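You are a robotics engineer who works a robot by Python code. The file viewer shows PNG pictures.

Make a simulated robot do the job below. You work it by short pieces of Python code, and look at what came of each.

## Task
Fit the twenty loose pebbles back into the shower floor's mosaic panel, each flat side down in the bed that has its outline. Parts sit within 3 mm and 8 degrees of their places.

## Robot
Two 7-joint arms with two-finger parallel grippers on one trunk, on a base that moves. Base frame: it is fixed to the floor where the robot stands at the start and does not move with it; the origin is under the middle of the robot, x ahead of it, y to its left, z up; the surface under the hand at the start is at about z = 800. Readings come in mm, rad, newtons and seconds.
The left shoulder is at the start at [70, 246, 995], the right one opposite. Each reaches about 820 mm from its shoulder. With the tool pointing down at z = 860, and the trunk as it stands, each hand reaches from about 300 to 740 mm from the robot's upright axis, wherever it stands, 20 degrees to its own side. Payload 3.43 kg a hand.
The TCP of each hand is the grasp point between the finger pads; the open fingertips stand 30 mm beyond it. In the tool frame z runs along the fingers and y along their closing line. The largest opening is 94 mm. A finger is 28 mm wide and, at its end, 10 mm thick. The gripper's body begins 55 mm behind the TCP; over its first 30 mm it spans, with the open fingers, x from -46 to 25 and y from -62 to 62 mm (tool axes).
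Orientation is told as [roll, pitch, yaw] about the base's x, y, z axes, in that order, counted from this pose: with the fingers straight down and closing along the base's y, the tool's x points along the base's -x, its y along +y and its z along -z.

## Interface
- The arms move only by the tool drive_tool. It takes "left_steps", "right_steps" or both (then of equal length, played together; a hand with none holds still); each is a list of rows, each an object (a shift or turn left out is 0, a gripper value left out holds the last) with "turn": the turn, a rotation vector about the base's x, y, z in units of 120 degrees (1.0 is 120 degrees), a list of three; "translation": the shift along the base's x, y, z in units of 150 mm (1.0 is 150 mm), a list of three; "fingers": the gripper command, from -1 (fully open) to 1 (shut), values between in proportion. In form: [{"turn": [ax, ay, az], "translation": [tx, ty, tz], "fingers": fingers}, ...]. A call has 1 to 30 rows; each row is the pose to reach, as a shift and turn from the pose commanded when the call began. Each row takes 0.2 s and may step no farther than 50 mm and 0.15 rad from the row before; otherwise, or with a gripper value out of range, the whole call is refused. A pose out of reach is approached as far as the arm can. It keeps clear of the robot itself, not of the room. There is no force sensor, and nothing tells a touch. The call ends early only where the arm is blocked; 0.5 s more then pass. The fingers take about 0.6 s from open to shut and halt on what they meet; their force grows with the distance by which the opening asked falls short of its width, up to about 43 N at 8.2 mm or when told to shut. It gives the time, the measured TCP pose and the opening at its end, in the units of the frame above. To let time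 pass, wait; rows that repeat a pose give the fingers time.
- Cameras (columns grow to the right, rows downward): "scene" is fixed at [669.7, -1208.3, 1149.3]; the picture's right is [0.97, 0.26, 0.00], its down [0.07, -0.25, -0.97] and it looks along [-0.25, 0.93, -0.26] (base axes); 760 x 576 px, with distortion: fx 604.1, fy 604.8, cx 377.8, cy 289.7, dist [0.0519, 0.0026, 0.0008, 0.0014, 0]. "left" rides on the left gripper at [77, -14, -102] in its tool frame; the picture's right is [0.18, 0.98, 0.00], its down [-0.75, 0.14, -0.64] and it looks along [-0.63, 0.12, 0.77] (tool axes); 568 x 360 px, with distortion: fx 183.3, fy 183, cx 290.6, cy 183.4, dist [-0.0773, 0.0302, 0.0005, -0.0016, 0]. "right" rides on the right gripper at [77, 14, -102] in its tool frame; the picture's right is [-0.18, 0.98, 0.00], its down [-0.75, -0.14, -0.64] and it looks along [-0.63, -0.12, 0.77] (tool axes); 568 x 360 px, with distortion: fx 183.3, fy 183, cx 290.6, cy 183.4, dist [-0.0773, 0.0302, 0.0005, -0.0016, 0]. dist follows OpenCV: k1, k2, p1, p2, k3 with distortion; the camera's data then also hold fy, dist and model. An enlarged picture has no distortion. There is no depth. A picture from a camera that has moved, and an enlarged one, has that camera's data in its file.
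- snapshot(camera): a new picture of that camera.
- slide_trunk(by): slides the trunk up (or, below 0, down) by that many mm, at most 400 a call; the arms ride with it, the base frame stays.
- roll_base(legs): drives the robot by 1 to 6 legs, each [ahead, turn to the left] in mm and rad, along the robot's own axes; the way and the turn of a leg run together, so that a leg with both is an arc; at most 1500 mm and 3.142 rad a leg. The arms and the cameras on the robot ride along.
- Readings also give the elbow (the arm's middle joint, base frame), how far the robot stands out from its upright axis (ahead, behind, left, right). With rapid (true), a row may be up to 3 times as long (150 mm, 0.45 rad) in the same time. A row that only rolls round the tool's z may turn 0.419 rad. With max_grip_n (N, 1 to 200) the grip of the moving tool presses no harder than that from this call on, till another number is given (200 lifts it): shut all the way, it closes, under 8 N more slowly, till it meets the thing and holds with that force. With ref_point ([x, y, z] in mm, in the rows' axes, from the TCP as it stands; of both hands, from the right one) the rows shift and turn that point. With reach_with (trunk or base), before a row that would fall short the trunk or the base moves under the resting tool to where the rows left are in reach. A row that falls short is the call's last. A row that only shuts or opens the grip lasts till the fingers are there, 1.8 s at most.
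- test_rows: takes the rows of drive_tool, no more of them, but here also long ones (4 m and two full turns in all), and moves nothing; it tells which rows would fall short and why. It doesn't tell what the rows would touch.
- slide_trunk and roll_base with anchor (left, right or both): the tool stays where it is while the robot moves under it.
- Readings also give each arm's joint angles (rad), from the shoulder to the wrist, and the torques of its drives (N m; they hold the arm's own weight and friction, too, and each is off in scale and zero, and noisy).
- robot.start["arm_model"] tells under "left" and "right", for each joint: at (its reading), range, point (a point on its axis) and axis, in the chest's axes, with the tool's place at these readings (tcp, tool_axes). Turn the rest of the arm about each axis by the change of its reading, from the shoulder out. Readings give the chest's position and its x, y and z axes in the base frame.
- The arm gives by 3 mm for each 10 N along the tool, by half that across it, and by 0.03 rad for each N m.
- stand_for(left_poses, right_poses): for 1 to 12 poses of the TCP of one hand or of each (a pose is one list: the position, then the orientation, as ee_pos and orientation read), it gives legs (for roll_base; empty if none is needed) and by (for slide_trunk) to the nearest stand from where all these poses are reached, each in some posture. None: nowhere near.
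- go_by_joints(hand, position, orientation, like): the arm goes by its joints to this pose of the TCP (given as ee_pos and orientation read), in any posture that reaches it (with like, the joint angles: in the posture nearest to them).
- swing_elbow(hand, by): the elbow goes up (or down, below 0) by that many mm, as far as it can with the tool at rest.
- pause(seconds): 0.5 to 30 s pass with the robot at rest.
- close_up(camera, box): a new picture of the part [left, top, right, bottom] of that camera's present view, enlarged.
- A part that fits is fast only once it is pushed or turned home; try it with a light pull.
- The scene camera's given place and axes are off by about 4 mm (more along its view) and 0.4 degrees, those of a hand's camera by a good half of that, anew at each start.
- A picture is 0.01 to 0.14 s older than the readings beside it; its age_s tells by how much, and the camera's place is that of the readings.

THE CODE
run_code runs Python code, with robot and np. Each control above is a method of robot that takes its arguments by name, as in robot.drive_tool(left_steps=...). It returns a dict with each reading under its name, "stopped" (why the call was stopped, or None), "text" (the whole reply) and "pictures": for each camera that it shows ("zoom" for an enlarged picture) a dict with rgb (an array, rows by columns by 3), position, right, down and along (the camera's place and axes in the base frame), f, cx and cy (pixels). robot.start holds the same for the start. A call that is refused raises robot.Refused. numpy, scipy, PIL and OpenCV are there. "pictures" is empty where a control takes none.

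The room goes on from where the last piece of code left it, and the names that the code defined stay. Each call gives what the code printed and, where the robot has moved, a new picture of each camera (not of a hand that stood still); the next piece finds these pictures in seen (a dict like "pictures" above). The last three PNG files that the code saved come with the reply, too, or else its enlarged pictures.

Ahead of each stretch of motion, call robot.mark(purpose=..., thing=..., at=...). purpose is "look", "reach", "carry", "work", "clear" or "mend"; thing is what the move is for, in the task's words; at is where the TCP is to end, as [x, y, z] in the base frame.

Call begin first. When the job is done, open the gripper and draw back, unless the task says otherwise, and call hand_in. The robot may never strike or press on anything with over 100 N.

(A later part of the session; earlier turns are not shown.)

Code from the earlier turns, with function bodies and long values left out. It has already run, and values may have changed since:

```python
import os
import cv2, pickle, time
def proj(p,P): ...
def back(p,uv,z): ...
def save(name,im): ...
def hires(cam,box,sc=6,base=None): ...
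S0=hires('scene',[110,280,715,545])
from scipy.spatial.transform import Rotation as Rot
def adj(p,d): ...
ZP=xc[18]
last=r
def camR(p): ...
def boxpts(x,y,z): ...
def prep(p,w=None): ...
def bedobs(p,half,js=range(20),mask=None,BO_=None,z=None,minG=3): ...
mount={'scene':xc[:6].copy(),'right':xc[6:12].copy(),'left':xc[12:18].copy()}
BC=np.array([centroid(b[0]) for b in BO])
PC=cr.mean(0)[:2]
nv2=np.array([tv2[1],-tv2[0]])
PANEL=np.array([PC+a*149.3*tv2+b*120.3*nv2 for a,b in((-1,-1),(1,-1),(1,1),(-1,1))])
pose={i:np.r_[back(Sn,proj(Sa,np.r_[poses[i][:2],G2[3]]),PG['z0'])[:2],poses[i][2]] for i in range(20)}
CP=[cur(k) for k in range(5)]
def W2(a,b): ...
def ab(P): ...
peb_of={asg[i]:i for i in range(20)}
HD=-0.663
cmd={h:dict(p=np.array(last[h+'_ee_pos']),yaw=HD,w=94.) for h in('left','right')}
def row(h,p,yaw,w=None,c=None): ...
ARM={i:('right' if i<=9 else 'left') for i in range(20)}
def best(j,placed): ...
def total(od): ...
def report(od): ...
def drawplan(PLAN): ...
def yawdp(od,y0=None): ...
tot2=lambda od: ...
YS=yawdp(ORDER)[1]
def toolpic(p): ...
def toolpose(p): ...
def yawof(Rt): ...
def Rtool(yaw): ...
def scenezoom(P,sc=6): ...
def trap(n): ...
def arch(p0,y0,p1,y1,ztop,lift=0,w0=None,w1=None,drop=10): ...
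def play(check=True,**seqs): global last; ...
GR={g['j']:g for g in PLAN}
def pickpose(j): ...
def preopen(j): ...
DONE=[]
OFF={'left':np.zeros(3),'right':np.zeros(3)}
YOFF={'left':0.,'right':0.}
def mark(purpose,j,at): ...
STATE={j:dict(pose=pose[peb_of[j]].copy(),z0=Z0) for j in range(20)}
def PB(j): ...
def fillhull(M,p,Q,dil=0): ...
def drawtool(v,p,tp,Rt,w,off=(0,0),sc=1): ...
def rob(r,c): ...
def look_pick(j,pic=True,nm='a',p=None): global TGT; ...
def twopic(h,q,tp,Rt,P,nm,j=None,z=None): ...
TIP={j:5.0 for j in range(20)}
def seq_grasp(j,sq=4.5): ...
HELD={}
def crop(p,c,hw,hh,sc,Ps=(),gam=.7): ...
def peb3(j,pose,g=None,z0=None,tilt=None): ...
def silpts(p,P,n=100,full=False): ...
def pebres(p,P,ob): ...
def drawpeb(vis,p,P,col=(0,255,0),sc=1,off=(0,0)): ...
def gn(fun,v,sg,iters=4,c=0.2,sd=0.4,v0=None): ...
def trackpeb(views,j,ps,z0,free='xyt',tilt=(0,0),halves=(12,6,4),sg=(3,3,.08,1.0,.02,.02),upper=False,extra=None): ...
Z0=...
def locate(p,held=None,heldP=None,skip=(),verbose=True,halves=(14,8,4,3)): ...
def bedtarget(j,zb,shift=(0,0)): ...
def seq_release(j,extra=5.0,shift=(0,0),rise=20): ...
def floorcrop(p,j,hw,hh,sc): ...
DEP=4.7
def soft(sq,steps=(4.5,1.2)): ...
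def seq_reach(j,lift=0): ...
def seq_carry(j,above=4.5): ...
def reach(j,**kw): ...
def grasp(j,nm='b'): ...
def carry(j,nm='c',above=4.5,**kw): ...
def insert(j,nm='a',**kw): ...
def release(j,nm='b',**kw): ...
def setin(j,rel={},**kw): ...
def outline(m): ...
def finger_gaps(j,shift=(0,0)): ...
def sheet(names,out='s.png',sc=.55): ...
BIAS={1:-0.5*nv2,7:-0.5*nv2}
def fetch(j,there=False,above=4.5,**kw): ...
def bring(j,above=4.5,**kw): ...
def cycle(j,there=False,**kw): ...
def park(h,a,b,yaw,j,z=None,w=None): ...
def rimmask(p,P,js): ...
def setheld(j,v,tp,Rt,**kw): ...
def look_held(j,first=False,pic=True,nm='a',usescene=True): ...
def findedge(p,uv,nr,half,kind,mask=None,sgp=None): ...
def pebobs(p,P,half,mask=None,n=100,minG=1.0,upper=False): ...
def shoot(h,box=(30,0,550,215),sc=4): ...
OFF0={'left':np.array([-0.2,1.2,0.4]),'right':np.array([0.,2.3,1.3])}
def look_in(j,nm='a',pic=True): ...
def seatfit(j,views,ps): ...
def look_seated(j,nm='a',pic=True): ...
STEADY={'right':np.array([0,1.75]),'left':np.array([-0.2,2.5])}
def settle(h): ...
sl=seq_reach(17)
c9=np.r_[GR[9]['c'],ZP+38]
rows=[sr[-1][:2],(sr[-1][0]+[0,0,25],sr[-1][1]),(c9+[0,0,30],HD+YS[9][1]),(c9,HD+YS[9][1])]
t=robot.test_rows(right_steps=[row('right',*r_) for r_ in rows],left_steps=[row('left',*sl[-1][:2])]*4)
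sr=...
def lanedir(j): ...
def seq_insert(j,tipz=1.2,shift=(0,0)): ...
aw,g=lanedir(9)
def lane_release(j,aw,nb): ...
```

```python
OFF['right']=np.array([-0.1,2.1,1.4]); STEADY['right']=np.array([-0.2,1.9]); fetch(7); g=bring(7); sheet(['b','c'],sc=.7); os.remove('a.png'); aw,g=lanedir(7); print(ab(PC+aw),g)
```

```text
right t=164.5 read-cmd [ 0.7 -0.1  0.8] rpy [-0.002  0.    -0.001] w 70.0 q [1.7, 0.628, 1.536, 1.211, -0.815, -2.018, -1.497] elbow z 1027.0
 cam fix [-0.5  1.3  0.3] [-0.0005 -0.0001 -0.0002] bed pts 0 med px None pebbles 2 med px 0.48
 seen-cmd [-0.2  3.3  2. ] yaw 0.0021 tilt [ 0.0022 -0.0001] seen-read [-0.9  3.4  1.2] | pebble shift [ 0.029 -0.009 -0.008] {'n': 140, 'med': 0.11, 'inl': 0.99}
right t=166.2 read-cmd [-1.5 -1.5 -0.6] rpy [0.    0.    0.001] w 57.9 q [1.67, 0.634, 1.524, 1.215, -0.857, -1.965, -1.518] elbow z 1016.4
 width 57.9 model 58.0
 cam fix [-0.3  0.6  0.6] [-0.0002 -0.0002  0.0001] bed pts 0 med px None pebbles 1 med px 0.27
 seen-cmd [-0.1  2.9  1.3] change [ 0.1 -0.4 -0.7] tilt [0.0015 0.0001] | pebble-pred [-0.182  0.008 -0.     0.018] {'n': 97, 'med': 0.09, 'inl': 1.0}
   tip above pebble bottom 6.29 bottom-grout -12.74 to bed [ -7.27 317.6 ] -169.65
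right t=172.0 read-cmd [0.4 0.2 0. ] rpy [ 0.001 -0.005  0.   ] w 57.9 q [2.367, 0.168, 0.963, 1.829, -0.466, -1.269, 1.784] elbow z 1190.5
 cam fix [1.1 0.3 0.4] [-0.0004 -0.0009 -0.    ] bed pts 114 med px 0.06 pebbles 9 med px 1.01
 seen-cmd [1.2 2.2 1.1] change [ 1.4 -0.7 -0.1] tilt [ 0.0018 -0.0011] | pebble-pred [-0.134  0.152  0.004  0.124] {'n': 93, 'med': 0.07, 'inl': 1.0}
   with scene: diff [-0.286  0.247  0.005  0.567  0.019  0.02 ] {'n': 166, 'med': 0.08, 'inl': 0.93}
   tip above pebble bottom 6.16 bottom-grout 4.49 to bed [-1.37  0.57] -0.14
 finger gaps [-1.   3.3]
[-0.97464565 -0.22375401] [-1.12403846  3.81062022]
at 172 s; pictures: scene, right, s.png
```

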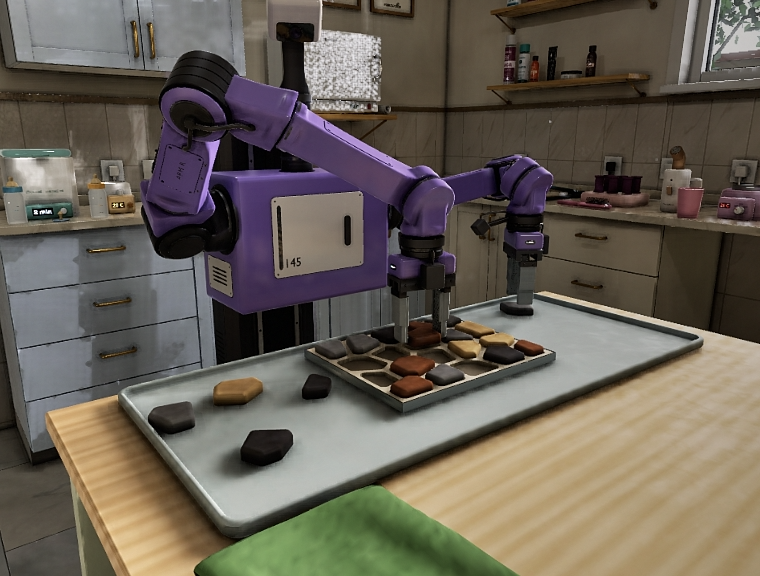

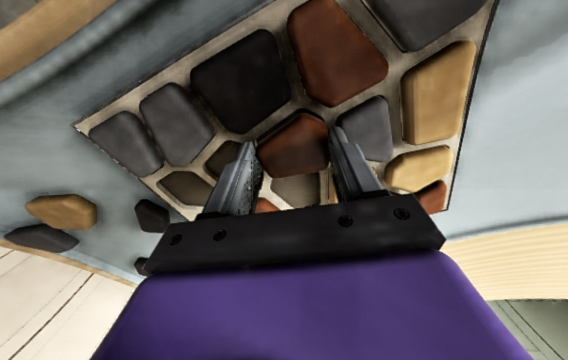

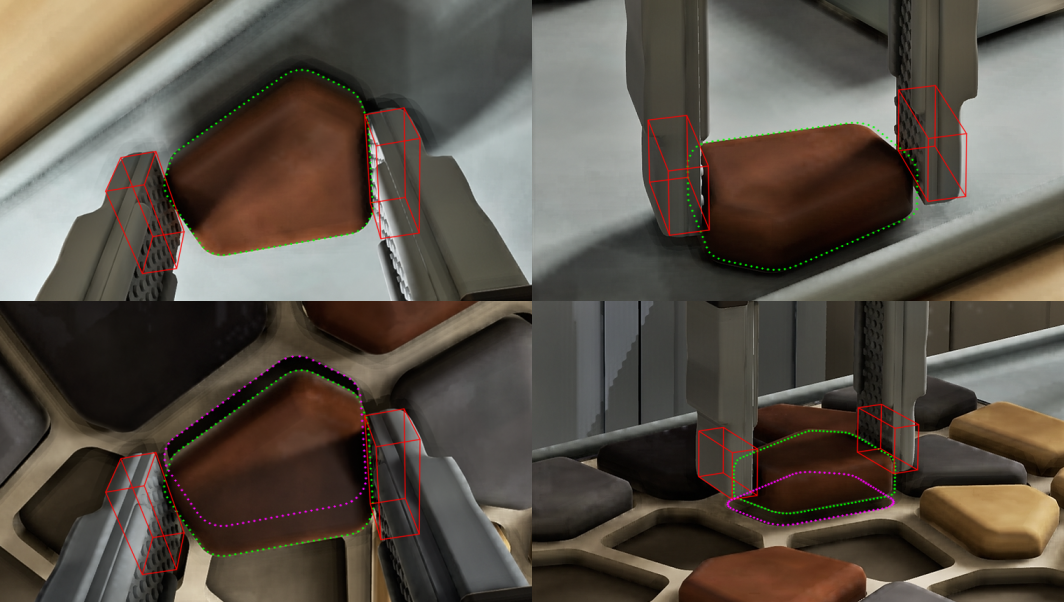

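```python
sh=0.55*aw-0.2*nv2; print(finger_gaps(7,sh)); d,slip,ch=insert(7,tipz=6.2,shift=sh)
```

```text
[-0.52982202  3.61406817]
right t=172.9 read-cmd [-0.7 -0.6  0.2] rpy [ 0.001 -0.005  0.003] w 57.9 q [2.367, 0.168, 0.958, 1.841, -0.476, -1.253, 1.785] elbow z 1190.5
 in bed: seen-cmd [0.4 1.9 1.7] change [-0.81 -0.25  0.52] off centre [-0.64 -0.36] 0.11 depth -0.25 tips over grout 6.42 | slip [ 0.05 -0.12 -0.    0.27 -0.    0.  ] 0.07 0.94
at 173 s; pictures: scene, right, a.png
```

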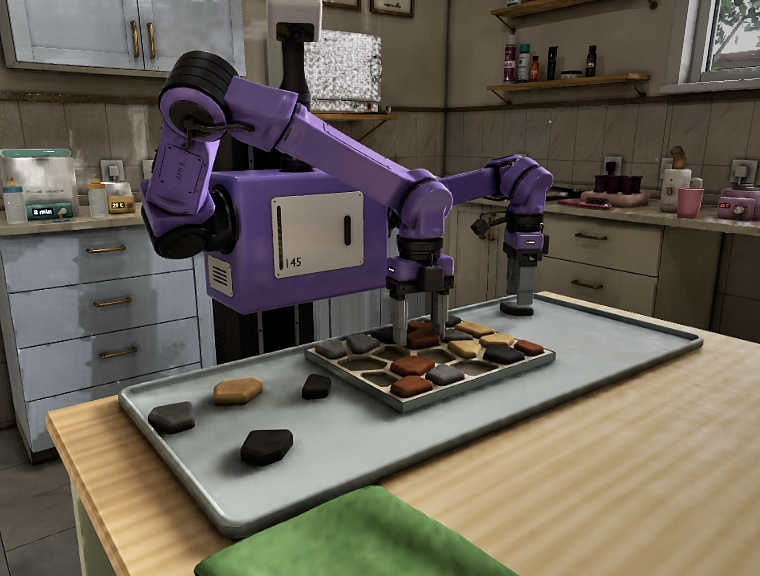

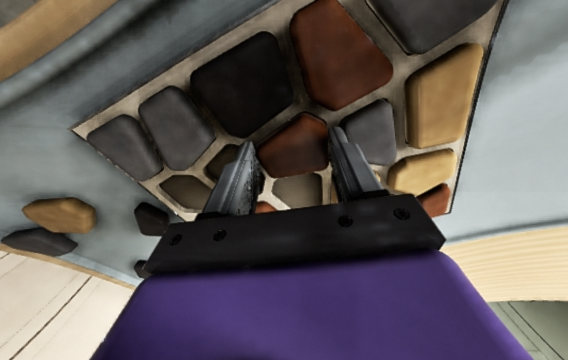

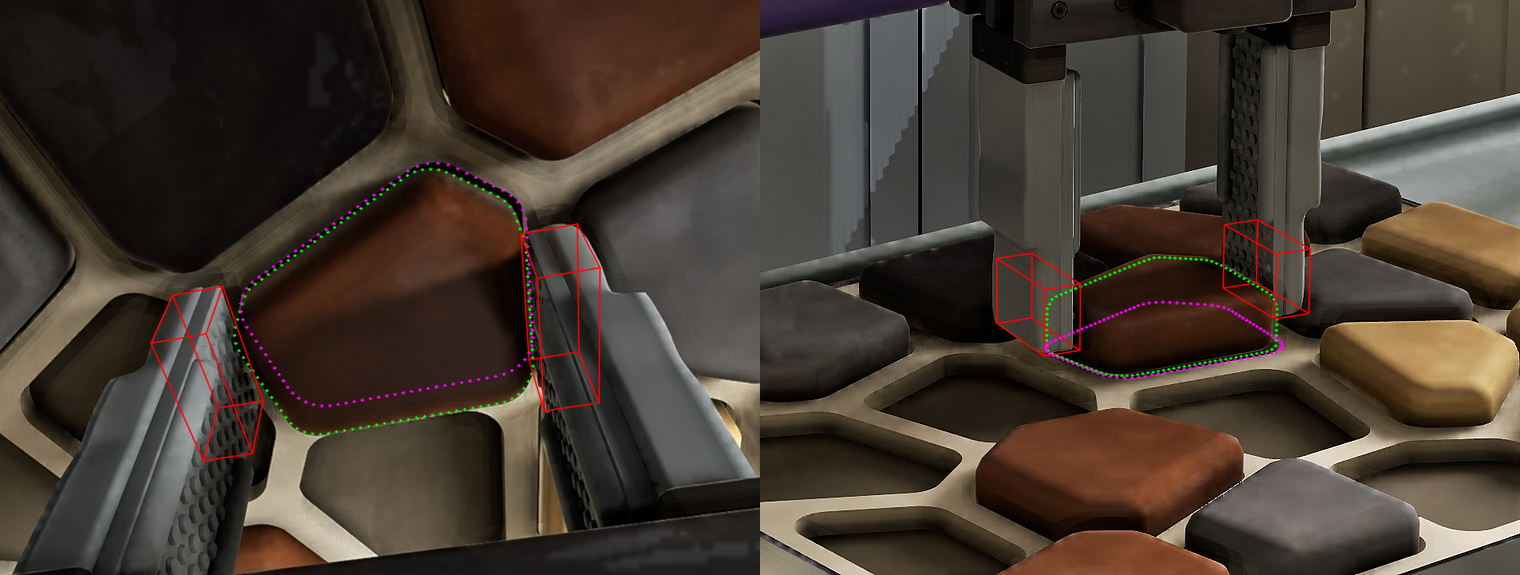

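```python
print(lane_release(7,0*aw,8))
```

```text
right t=174.2 read-cmd [-0.5  0.5 -0.4] rpy [ 0.003 -0.005  0.003] w 60.7 q [2.4, 0.176, 0.972, 1.827, -0.424, -1.299, 1.778] elbow z 1196.7
 seated bed 7: off [-0.75 -0.46] deg 1.0 level fit 138 0.1 0.96 | free: depth 4.78 tilt [-0.1 -0.6] 0.06 0.99
 seated bed 8: off [0.9  0.29] deg 1.4 level fit 97 0.15 0.96 | free: depth 4.78 tilt [ 0.2 -0.4] 0.07 0.94
 neighbour moved [1.75 1.16 0.01]
True
at 174 s; pictures: scene, right, b.png
```

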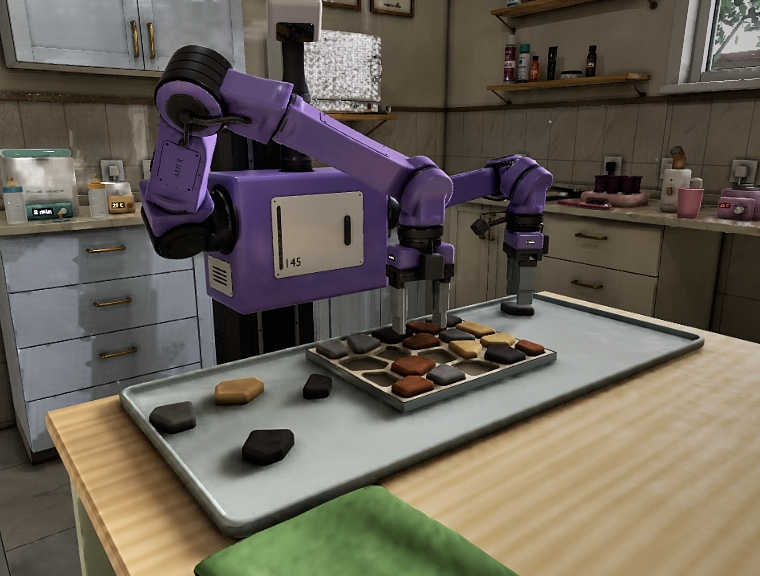

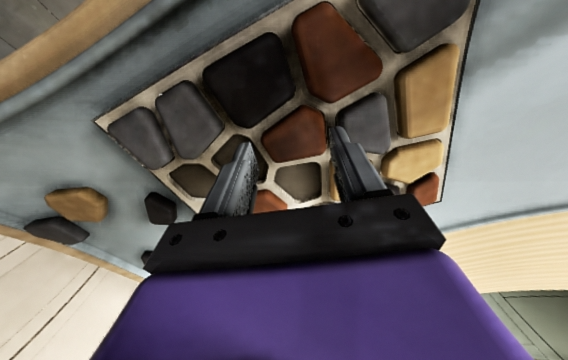

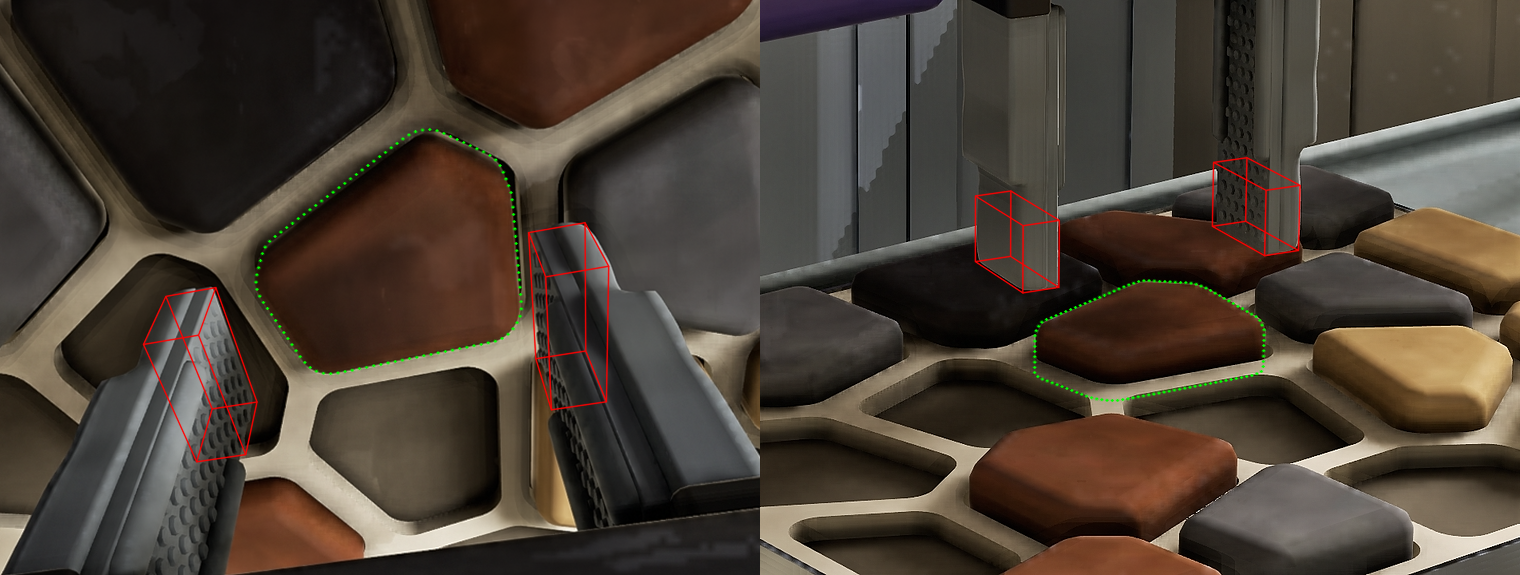

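```python
def scene_all():
    p=hires('scene',[110,280,715,545]); p['cam']='scene'; return prep(adj(p,mount['scene']))
S1=scene_all(); S0a=CP[0]
def flow(a,b,P,hw=45):
    ua=proj(a,P); ub=proj(b,P); A_=cv2.getRectSubPix(a['lab'][...,0].copy(),(2*hw,2*hw),tuple(ua)); B_=cv2.getRectSubPix(b['lab'][...,0].copy(),(2*hw+30,2*hw+30),tuple(ub))
    m=cv2.matchTemplate(B_,A_,cv2.TM_CCOEFF_NORMED); m=cv2.resize(m,None,fx=8,fy=8,interpolation=cv2.INTER_CUBIC); _,c,_,l=cv2.minMaxLoc(m); d=(np.array(l)+.5)/8-.5-15
    return (back(b,ub+d,P[2])-P)[:2].round(2),round(c,2)
for nm,P in [('panel a',np.r_[PANEL[0],ZP-5]),('panel c',np.r_[PANEL[2],ZP-7]),('panel d',np.r_[PANEL[3],ZP-7]),('tray nr',np.r_[W2(-412,-145),Z0+8]),('tray fr',np.r_[W2(-411,209),Z0+8]),('tray fl',np.r_[W2(411,209),Z0+8]),('tray nl',np.r_[W2(411,-145),Z0+8])]:
    print(nm,flow(S0a,S1,P,30))
for j in (5,6,10,12,17):
    v,inf=trackpeb([S1],j,STATE[j]['pose'],Z0,halves=(10,6,4)); print(j,ab(STATE[j]['pose']).round(),(v[:3]-STATE[j]['pose']).round(3),inf['med'],inf['inl'])
```

```text
panel a (array([0.66, 0.03]), 0.97)
panel c (array([-3.78, -1.32]), 0.14)
panel d (array([ 0.55, -0.01]), 0.98)
tray nr (array([0.66, 0.35]), 0.99)
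tray fr (array([0.85, 0.33]), 1.0)
tray fl (array([0.94, 0.19]), 1.0)
tray nl (array([ 5.29, -0.84]), 0.35)
5 [-292.  -53.] [ 0.843  0.239 -0.   ] 0.07 0.99
6 [-327.  100.] [0.767 0.116 0.003] 0.11 0.97
10 [-201.   -2.] [ 0.854  0.055 -0.002] 0.07 0.95
12 [-384.  -30.] [ 0.866  0.201 -0.002] 0.06 0.91
17 [304. -85.] [ 0.841 -0.104 -0.001] 0.11 0.89
at 174 s; pictures: 1847_zoom.png, 1848_zoom.png, 1849_zoom.png
```

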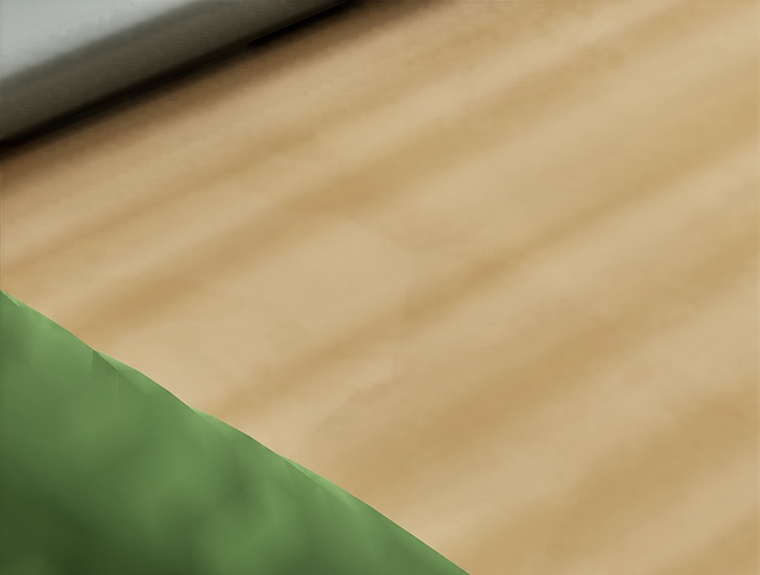

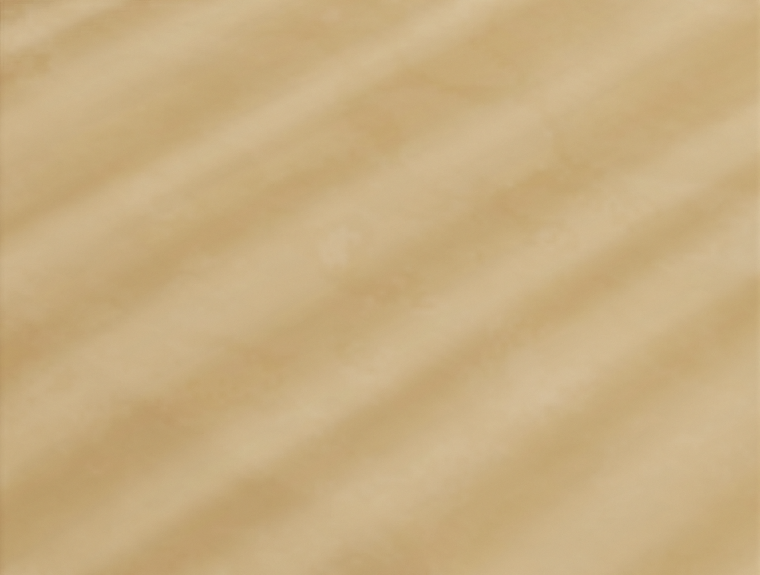

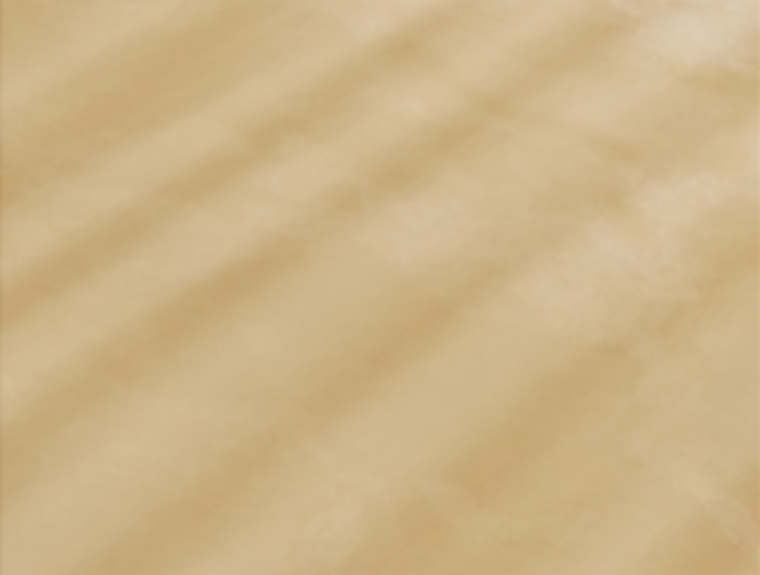

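```python
def rescene(S1):
    """planar shift of the tray, as a change of the scene camera"""
    def mv(p,d):
        Rz=Rot.from_euler('z',d[2]).as_matrix(); q=dict(p); c=np.r_[PC,0]
        q['position']=Rz@(p['position']-c)+c+[d[0],d[1],0]
        for k in('right','down','along'): q[k]=Rz@p[k]
        return q
    d=np.zeros(3)
    for half in(8,4,3):
        q=mv(S1,d); M=q['mask'].copy()
        for j in DONE: P=PB(j); fillhull(M,q,P[P[:,2]>ZP],2)
        ob=bedobs(q,half,[j for j in range(20) if j not in DONE],M)
        d,sd=gn(lambda u:((proj(mv(S1,u),ob['P'])-ob['uv'])*ob['nr']).sum(1),d,np.array([2,2,.002]),2,1.0,1.0,np.zeros(3))
    r=((proj(mv(S1,d),ob['P'])-ob['uv'])*ob['nr']).sum(1); print('scene shift',d.round(4),sd.round(4),len(r),np.median(abs(r)).round(2))
    q=mv(S1,d); R0_=camR(S0); mount['scene']=np.r_[R0_.T@(q['position']-S0['position']),Rot.from_matrix(R0_.T@camR(q)).as_rotvec()]
    return q,d
S1,dT=rescene(S1)
for h in OFF0: OFF0[h][:2]+=dT[:2]; STEADY[h]=STEADY[h]+dT[:2]; OFF[h][:2]+=dT[:2]
q=locate(shoot('right')); print('right seen-cmd',(toolpose(q)[0]-cmd['right']['p']).round(1),STEADY)
for j in (5,6,10,12,17):
    v,inf=trackpeb([S1],j,STATE[j]['pose'],Z0,halves=(6,4)); print(j,(v[:3]-STATE[j]['pose']).round(2),inf['med'],inf['inl'])
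for j in (0,1,2,3,7,8,9,11): STATE[j]['pose']=seatfit(j,[q,S1],STATE[j]['pose'])[0][:3]
vis=S1['rgb'].copy()
for j in DONE: drawpeb(vis,S1,PB(j))
save('s.png',cv2.resize(vis[150:800,1120:2720],None,fx=.8,fy=.8,interpolation=cv2.INTER_AREA))
```

```text
scene shift [-0.6257  0.0453  0.001 ] [0.0402 0.0371 0.0005] 373 0.11
 cam fix [-0.7  0.1  0.8] [-0.0003 -0.001  -0.001 ] bed pts 140 med px 0.07 pebbles 10 med px 0.51
right seen-cmd [-0.8  1.4  0.8] {'right': array([-0.82574605,  1.94529495]), 'left': array([-1.02574605,  2.24529495])}
5 [0.42 0.06 0.  ] 0.07 0.99
6 [0.45 0.07 0.  ] 0.1 0.96
10 [ 0.39 -0.03 -0.  ] 0.07 0.95
12 [ 0.52 -0.02 -0.  ] 0.06 0.92
17 [-0.07  0.02 -0.  ] 0.12 0.87
 seated bed 0: off [-0.8   0.74] deg 0.1 level fit 153 0.05 0.96 | free: depth 4.73 tilt [-0.1 -0. ] 0.05 0.96
 seated bed 1: off [-0.46 -0.59] deg 0.5 level fit 129 0.08 1.0 | free: depth 4.81 tilt [0.1 0.2] 0.05 1.0
 seated bed 2: off [0.13 0.94] deg -0.1 level fit 91 0.12 0.92 | free: depth 4.82 tilt [ 0.  -0.4] 0.09 0.96
 seated bed 3: off [-0.47 -0.62] deg -0.1 level fit 144 0.05 0.99 | free: depth 4.7 tilt [-0.1 -0.1] 0.04 0.99
 seated bed 7: off [-0.91 -0.47] deg 0.6 level fit 140 0.05 1.0 | free: depth 4.75 tilt [-0.1  0.1] 0.04 1.0
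 seated bed 8: off [0.76 0.81] deg -0.0 level fit 109 0.04 1.0 | free: depth 4.67 tilt [-0.4  0.1] 0.03 1.0
 seated bed 9: off [0.13 0.87] deg -0.0 level fit 137 0.03 0.99 | free: depth 4.69 tilt [-0.2  0.2] 0.02 0.99
 seated bed 11: off [0.52 0.17] deg -0.1 level fit 59 0.02 0.97 | free: depth 4.71 tilt [ 0.1 -0.2] 0.02 0.98
at 174 s; pictures: s.png
```

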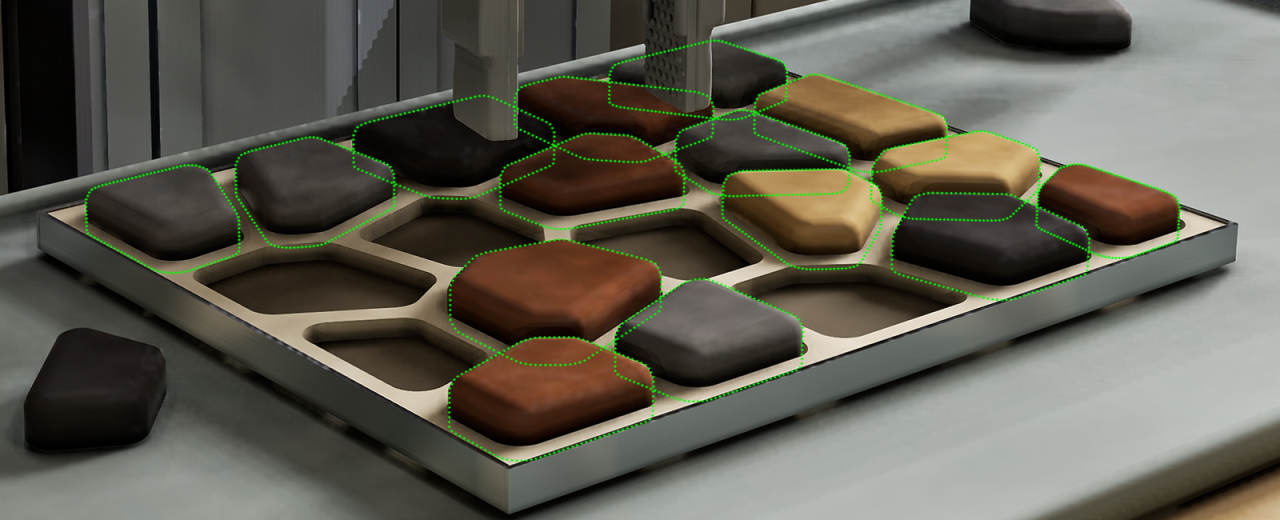

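```python
for j in (5,6,10,12): STATE[j]['pose'][0]+=0.4; pose[peb_of[j]]=STATE[j]['pose'].copy()
def cycle(j,there=False,**kw):
    fetch(j,there,**kw); g=bring(j); assert g.min()>2.9,'tight'
    ok=setin(j,rel=dict(extra=max(4.0,min(5,2*(g.min()-1.0)-.8))),shift=BIAS.get(j,(0,0))); sheet(['c','b']); print('OK' if ok else 'CHECK',len(DONE),'done'); os.remove('a.png')
OFF['right']=np.array([-0.7,2.1,1.4]); cycle(10)
```

```text
right t=176.3 read-cmd [ 0.  -0.7  1.4] rpy [0.    0.    0.004] w 62.8 q [2.395, 0.873, 0.829, 2.066, -0.693, -1.553, 1.058] elbow z 1128.5
 cam fix [0.5 1.2 0. ] [ 0.0007  0.0006 -0.0013] bed pts 190 med px 0.1 pebbles 7 med px 0.45
 seen-cmd [0.8 2.3 2.6] yaw 0.0047 tilt [-0.0004 -0.0001] seen-read [0.8 3.  1.2] | pebble shift [0.058 0.129 0.005] {'n': 132, 'med': 0.11, 'inl': 0.91}
right t=177.9 read-cmd [-0.9 -1.  -0.4] rpy [ 0.002  0.002 -0.001] w 49.9 q [2.36, 0.878, 0.803, 2.084, -0.761, -1.497, 1.051] elbow z 1125.6
 width 49.9 model 51.0
 cam fix [0.  0.2 0.5] [-0.0004  0.0001  0.0012] bed pts 163 med px 0.09 pebbles 6 med px 0.36
 seen-cmd [-0.3  1.7  1.6] change [-1.1 -0.6 -1. ] tilt [-0.001  0.001] | pebble-pred [-0.281 -0.95  -0.003  0.002] {'n': 54, 'med': 0.02, 'inl': 0.96}
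   tip above pebble bottom 4.79 bottom-grout -12.76 to bed [79.51 35.17] 42.19
right t=180.9 read-cmd [-0.5 -0.   0.8] rpy [-0.005  0.001 -0.003] w 49.9 q [2.145, 0.642, 1.056, 1.827, -0.691, -1.592, 0.412] elbow z 1116.3
 cam fix [0.5 0.5 0.1] [-0.0003  0.0009 -0.0007] bed pts 145 med px 0.09 pebbles 3 med px 0.38
 seen-cmd [0.  2.5 1.4] change [ 0.3  0.8 -0.2] tilt [-0.0008 -0.0045] | pebble-pred [ 0.057  0.004 -0.002  0.089] {'n': 93, 'med': 0.05, 'inl': 1.0}
   with scene: diff [-0.148 -0.033  0.     0.193 -0.004  0.002] {'n': 149, 'med': 0.05, 'inl': 0.94}
   tip above pebble bottom 4.72 bottom-grout 4.38 to bed [-0.37 -0.64] 0.06
 finger gaps [16.5  4.9]
right t=182.1 read-cmd [-0.5  0.4  0.7] rpy [-0.005  0.001 -0.002] w 49.9 q [2.135, 0.644, 1.049, 1.834, -0.712, -1.573, 0.408] elbow z 1114.4
 in bed: seen-cmd [-0.6  2.5  1.6] change [-0.62 -0.01  0.25] off centre [-0.22  0.32] -0.04 depth 3.58 tips over grout 1.15 | slip [-0.03  0.11  0.   -0.02 -0.   -0.  ] 0.03 1.0
right t=183.8 read-cmd [-0.3  0.4 -0.3] rpy [-0.005  0.001 -0.004] w 56.3 q [2.147, 0.649, 1.079, 1.822, -0.674, -1.627, 0.424] elbow z 1117.7
 seated bed 10: off [-0.42  0.17] deg -0.1 level fit 82 0.06 1.0 | free: depth 4.69 tilt [ 0.3 -0.3] 0.05 1.0
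OK 16 done
at 184 s; pictures: scene, right, s.png
```

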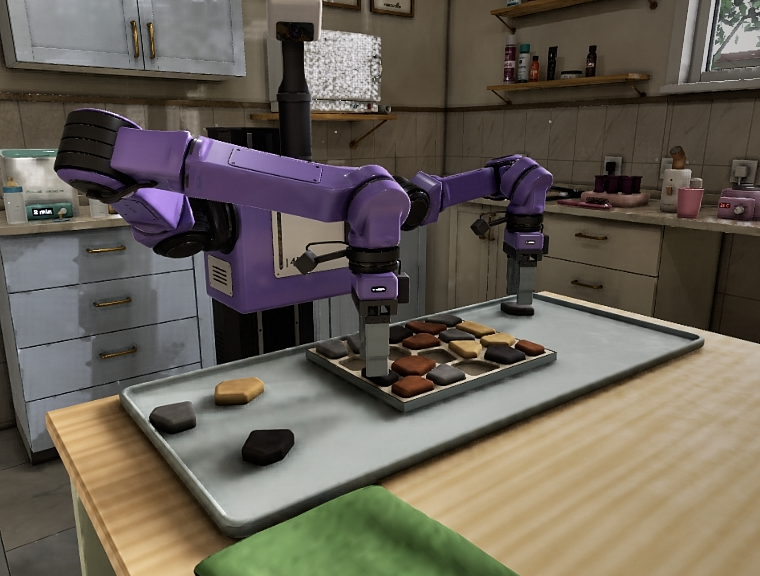

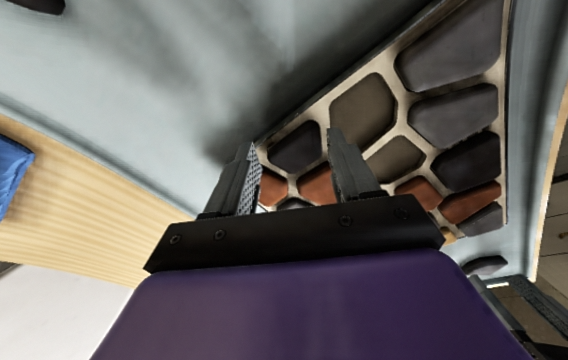

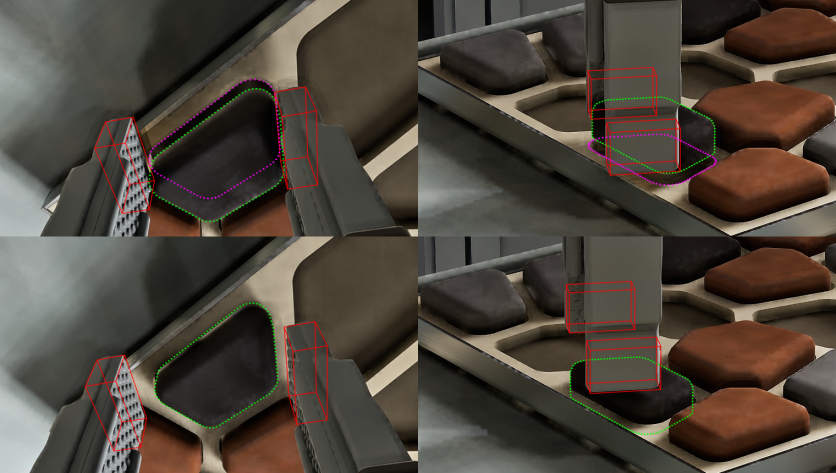

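```python
cycle(5)
```

```text
right t=185.8 read-cmd [-0.7  0.5  1.4] rpy [-0.003  0.002  0.002] w 67.4 q [2.375, 1.335, 0.909, 2.227, -0.747, -1.908, 0.183] elbow z 1050.3
 cam fix [-0.   0.6 -0.3] [-0.0001  0.      0.0002] bed pts 0 med px None pebbles 3 med px 0.26
 seen-cmd [-0.6  2.   2.2] yaw 0.0036 tilt [ 0.0004 -0.0032] seen-read [0.1 1.5 0.9] | pebble shift [-0.005  0.002  0.007] {'n': 140, 'med': 0.06, 'inl': 1.0}
right t=187.4 read-cmd [-0.  -0.2  2. ] rpy [-0.003  0.002 -0.005] w 54.8 q [2.334, 1.333, 0.888, 2.238, -0.824, -1.843, 0.161] elbow z 1043.6
 width 54.8 model 55.5
 cam fix [-0.1  0.7  0. ] [-0.0001  0.0004 -0.0006] bed pts 0 med px None pebbles 2 med px 0.38
 seen-cmd [0.1 2.3 2.2] change [0.7 0.4 0. ] tilt [ 0.0001 -0.0028] | pebble-pred [ 0.176 -0.013 -0.001 -0.   ] {'n': 93, 'med': 0.06, 'inl': 0.97}
   tip above pebble bottom 5.81 bottom-grout -12.76 to bed [137.21 121.46] -60.16
right t=190.6 read-cmd [-0.1 -0.9  1.3] rpy [-0.006  0.001 -0.001] w 54.8 q [2.325, 0.6, 0.932, 2.026, -0.658, -1.429, 1.326] elbow z 1156.0
 cam fix [-0.4  0.1  0.4] [ 0.0004 -0.0002 -0.0012] bed pts 91 med px 0.1 pebbles 8 med px 0.67
 seen-cmd [-0.6  1.8  1.1] change [-0.7 -0.5 -1.1] tilt [-0.0033 -0.0023] | pebble-pred [-0.07   0.108 -0.003  0.123] {'n': 85, 'med': 0.07, 'inl': 1.0}
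   with scene: diff [ 0.002  0.057  0.002  0.106  0.002 -0.003] {'n': 139, 'med': 0.05, 'inl': 0.95}
   tip above pebble bottom 5.68 bottom-grout 3.54 to bed [0.83 0.41] 0.01
 finger gaps [12.7  9.9]
right t=191.8 read-cmd [ 0.3 -0.8  0.1] rpy [-0.004  0.003 -0.001] w 54.8 q [2.299, 0.6, 0.944, 2.023, -0.679, -1.428, 1.335] elbow z 1149.5
 in bed: seen-cmd [0.3 1.8 1.7] change [ 0.91 -0.03  0.59] off centre [ 0.98 -0.07] 0.03 depth 4.1 tips over grout 1.58 | slip [-0.02  0.05  0.01  0.1   0.   -0.01] 0.03 1.0
right t=193.5 read-cmd [0.8 0.4 0.2] rpy [-0.004  0.001 -0.001] w 60.9 q [2.339, 0.6, 0.953, 2.012, -0.621, -1.464, 1.332] elbow z 1157.7
 seated bed 5: off [ 0.96 -0.25] deg 0.0 level fit 92 0.05 1.0 | free: depth 4.75 tilt [ 0. -0.] 0.04 1.0
OK 17 done
at 194 s; pictures: scene, right, s.png
```

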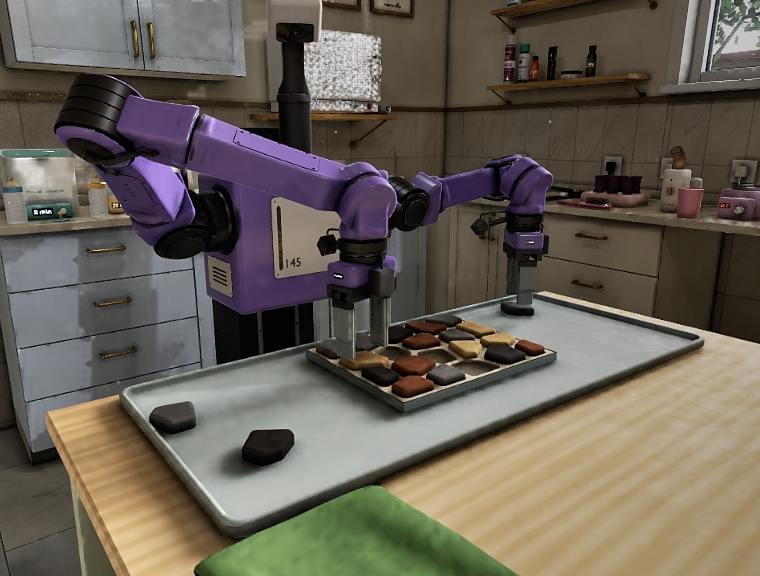

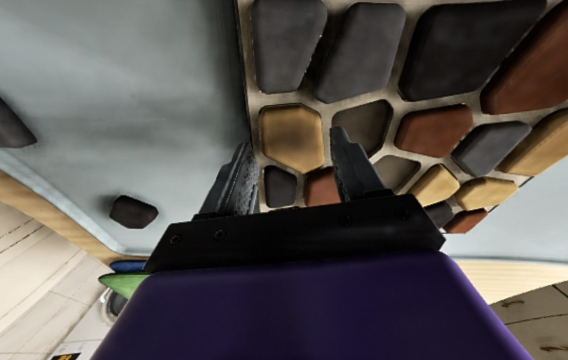

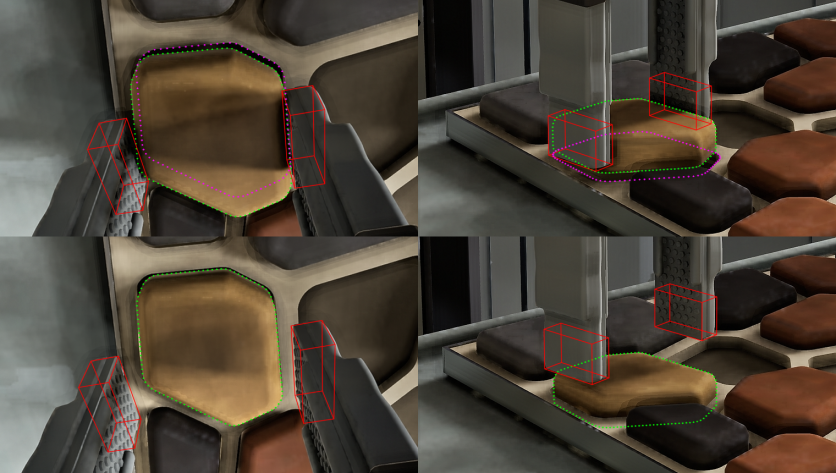

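```python
for j in (6,12,17): TIP[j]=7.8
STEADY['right']=np.array([-0.5,1.95]); ZST={'right':1.6,'left':1.0}
def seq_grasp(j,sq=4.5):
    h=ARM[peb_of[j]]; c,y=pickpose(j); tgt=np.r_[c,Z0+30+TIP[j]]-OFF[h]; tgt[2]+=0.5*(OFF[h][2]-ZST[h]); y=y-YOFF[h]; p0=cmd[h]['p']; w0=cmd[h]['w']; w=GR[j]['w']
    return [(np.r_[tgt[:2],p0[2]-7],y,w0),(np.r_[tgt[:2],tgt[2]+4],y,w0),(tgt,y,w0),(tgt,y,w0),(tgt,y,w-sq),(tgt,y,w-sq)]
OFF['right']=np.array([-0.4,2.1,1.6]); fetch(6); g=bring(6); sheet(['b','c'],sc=.7); os.remove('a.png'); aw,g=lanedir(6); print(ab(PC+aw),g)
```

```text
right t=196.0 read-cmd [-0.7  1.  -1.5] rpy [-0.001 -0.001  0.   ] w 67.8 q [2.087, 0.915, 1.026, 1.531, -0.712, -1.765, 0.091] elbow z 1076.6
 cam fix [0.5 0.3 0.1] [-0.0001  0.0001  0.    ] bed pts 0 med px None pebbles 1 med px 0.3
 seen-cmd [-0.1  2.6  1.3] yaw -0.001 tilt [ 0.0014 -0.0003] seen-read [0.6 1.6 2.8] | pebble shift [-0.015  0.001  0.001] {'n': 140, 'med': 0.06, 'inl': 0.99}
right t=197.7 read-cmd [ 0.5 -0.   0.3] rpy [-0.002 -0.003  0.003] w 55.8 q [2.059, 0.916, 1.016, 1.538, -0.75, -1.714, 0.066] elbow z 1071.0
 width 55.8 model 56.2
 cam fix [0. 0. 0.] [0. 0. 0.] bed pts 0 med px None pebbles 0 med px None
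 seen-cmd [-0.7  2.5  1.1] change [-0.5 -0.1 -0.2] tilt [ 0.0024 -0.0006] | pebble-pred [-0.665 -0.418  0.007  0.015] {'n': 108, 'med': 0.08, 'inl': 0.89}
   tip above pebble bottom 7.45 bottom-grout -12.75 to bed [ 70.42 294.57] 52.85
right t=200.9 read-cmd [-0.1 -0.8 -0.8] rpy [ 0.003 -0.002 -0.   ] w 55.8 q [2.03, 0.485, 1.272, 1.918, -0.712, -1.646, -0.066] elbow z 1107.8
 cam fix [0.4 0.6 1. ] [ 0.      0.0005 -0.0015] bed pts 135 med px 0.1 pebbles 8 med px 0.61
 seen-cmd [-0.6  3.2  1.2] change [0.1 0.6 0.1] tilt [-0.0045  0.0015] | pebble-pred [-0.204 -0.103 -0.003  0.158] {'n': 85, 'med': 0.14, 'inl': 0.96}
   with scene: diff [-0.198 -0.094  0.002  0.578  0.006  0.001] {'n': 192, 'med': 0.06, 'inl': 0.98}
   tip above pebble bottom 7.25 bottom-grout 4.76 to bed [ 0.39 -0.53] 0.28
 finger gaps [0.5 3.5]
[0.32236161 0.9466166 ] [0.50562377 3.49087054]
at 201 s; pictures: scene, right, s.png
```

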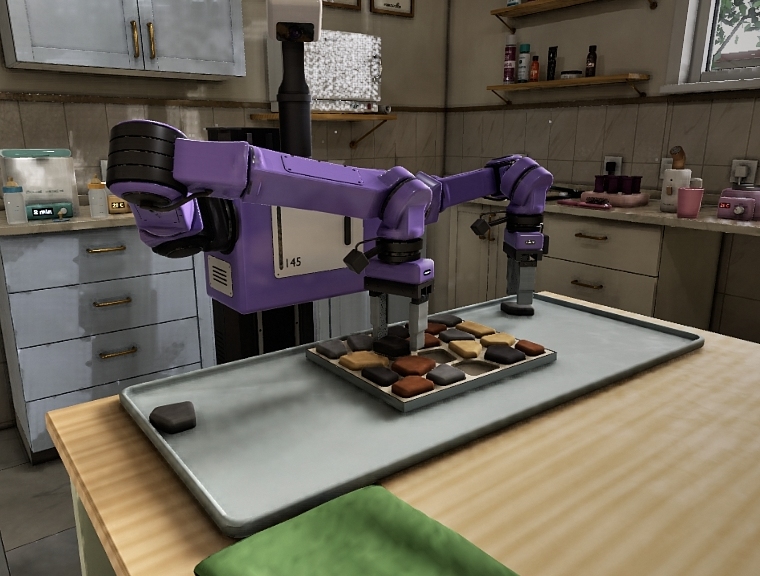

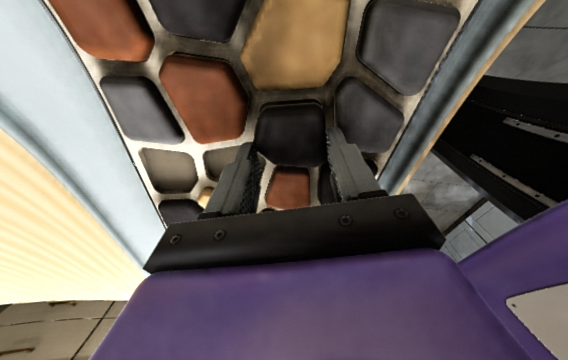

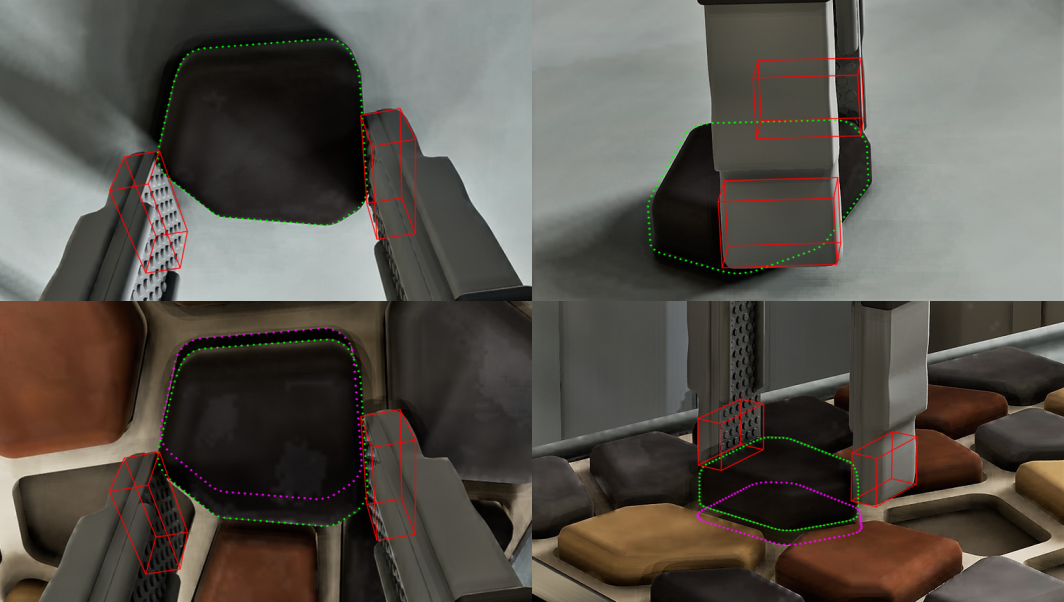

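```python
def fuse(j,d):
    H_=HELD[j]; v=H_['v'].copy(); v[:4]+=d; setheld(j,v,H_['tp'],H_['Rt'],inl=H_['inl'],dv=H_['dv'])
fuse(6,[-0.19,-0.09,0.002,0.55])
def seq_insert(j,tipz=1.2,shift=(0,0)):
    h=ARM[peb_of[j]]; H_=HELD[j]; t=H_['tp'][2]-30-H_['v'][3]; zb=max(ZP+tipz-t,ZP-DEP+0.3)
    p,y=bedtarget(j,zb,shift); p=p-settle(h); top=min(cmd[h]['p'][2],max(p[2]+2,p[2]+(ZP-zb)+3.2))
    if top-p[2]<5.5: return [(np.r_[p[:2],top],y,None),(np.r_[p[:2],(top+p[2])/2],y,None),(p,y,None)]
    return [(np.r_[p[:2],top],y,None),(np.r_[p[:2],top-1.4],y,None),(np.r_[p[:2],(top-1.4+p[2])/2],y,None),(p,y,None)]
sh=0.4*aw; print(finger_gaps(6,sh)); d,slip,ch=insert(6,tipz=8.2,shift=sh)
```

```text
[1.05092559 3.29030535]
right t=201.8 read-cmd [ 0.3 -0.2 -0.2] rpy [ 0.003 -0.002 -0.003] w 55.8 q [2.025, 0.483, 1.267, 1.918, -0.724, -1.637, -0.068] elbow z 1104.9
 in bed: seen-cmd [-0.6  2.7  1.5] change [ 0.02 -0.42  0.34] off centre [0.34 0.05] -0.16 depth -1.54 tips over grout 8.24 | slip [-0.06  0.03 -0.    0.08 -0.   -0.  ] 0.03 0.98
at 202 s; pictures: scene, right, a.png
```

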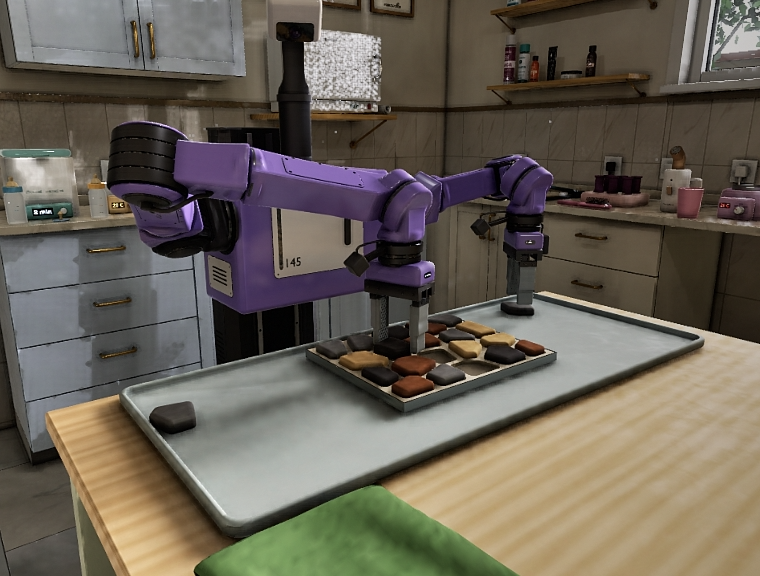

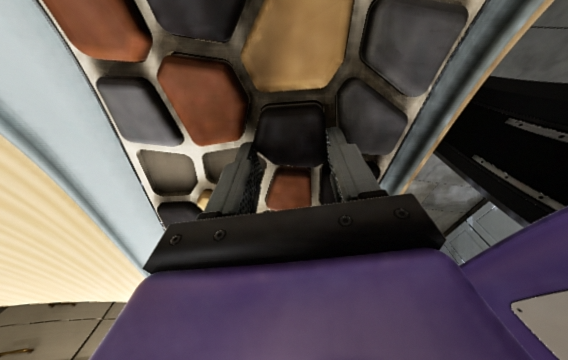

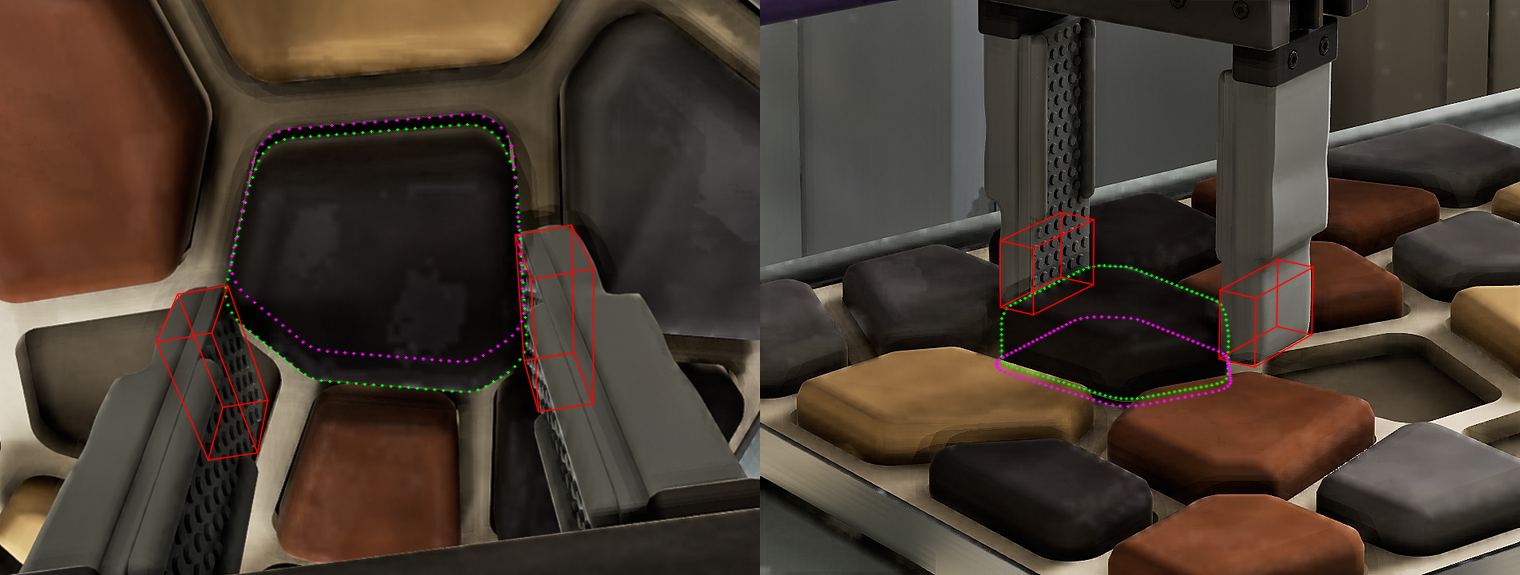

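```python
def lane_release(j,nb):
    h=ARM[peb_of[j]]; ok=release(j,extra=last[h+'_gripper_width']+4.4-GR[j]['w'])
    q=locate(shoot(h),held=nb,heldP=PB(nb)[PB(nb)[:,2]>ZP],verbose=False); z=scenezoom(np.r_[BC[nb],ZP+5]); tp,Rt=toolpose(q); w=last[h+'_gripper_width']
    for s in(-1,1): fillhull(z['mask'],z,boxpts((-15,15),(s*(w/2-.5),s*(w/2+11.5)),(-50,30.5))@Rt.T+tp,1)
    old=STATE[nb]['pose'].copy(); v0=seatfit(nb,[q,z],old)[0]; STATE[nb]['pose']=v0[:3]; print(' neighbour moved',(v0[:3]-old).round(2))
    zz=scenezoom(np.r_[PANEL[3],ZP]); print(' panel corner shift',flow(S1,zz,np.r_[PANEL[3],ZP-7],30)); return ok
print(lane_release(6,1))
```

```text
right t=203.3 read-cmd [0.2 0.5 0.8] rpy [ 0.003 -0.002 -0.005] w 59.8 q [2.053, 0.485, 1.295, 1.904, -0.667, -1.684, -0.059] elbow z 1109.5
 seated bed 6: off [ 0.07 -0.06] deg -0.1 level fit 112 0.07 0.97 | free: depth 4.6 tilt [-0.3  0.2] 0.06 0.98
 seated bed 1: off [-1.16  0.35] deg -0.5 level fit 99 0.05 0.98 | free: depth 4.72 tilt [ 0.1 -0.1] 0.06 0.99
 neighbour moved [-0.7   0.94 -0.02]
 panel corner shift (array([0.02, 0.22]), 0.95)
True
at 203 s; pictures: scene, right, b.png
```

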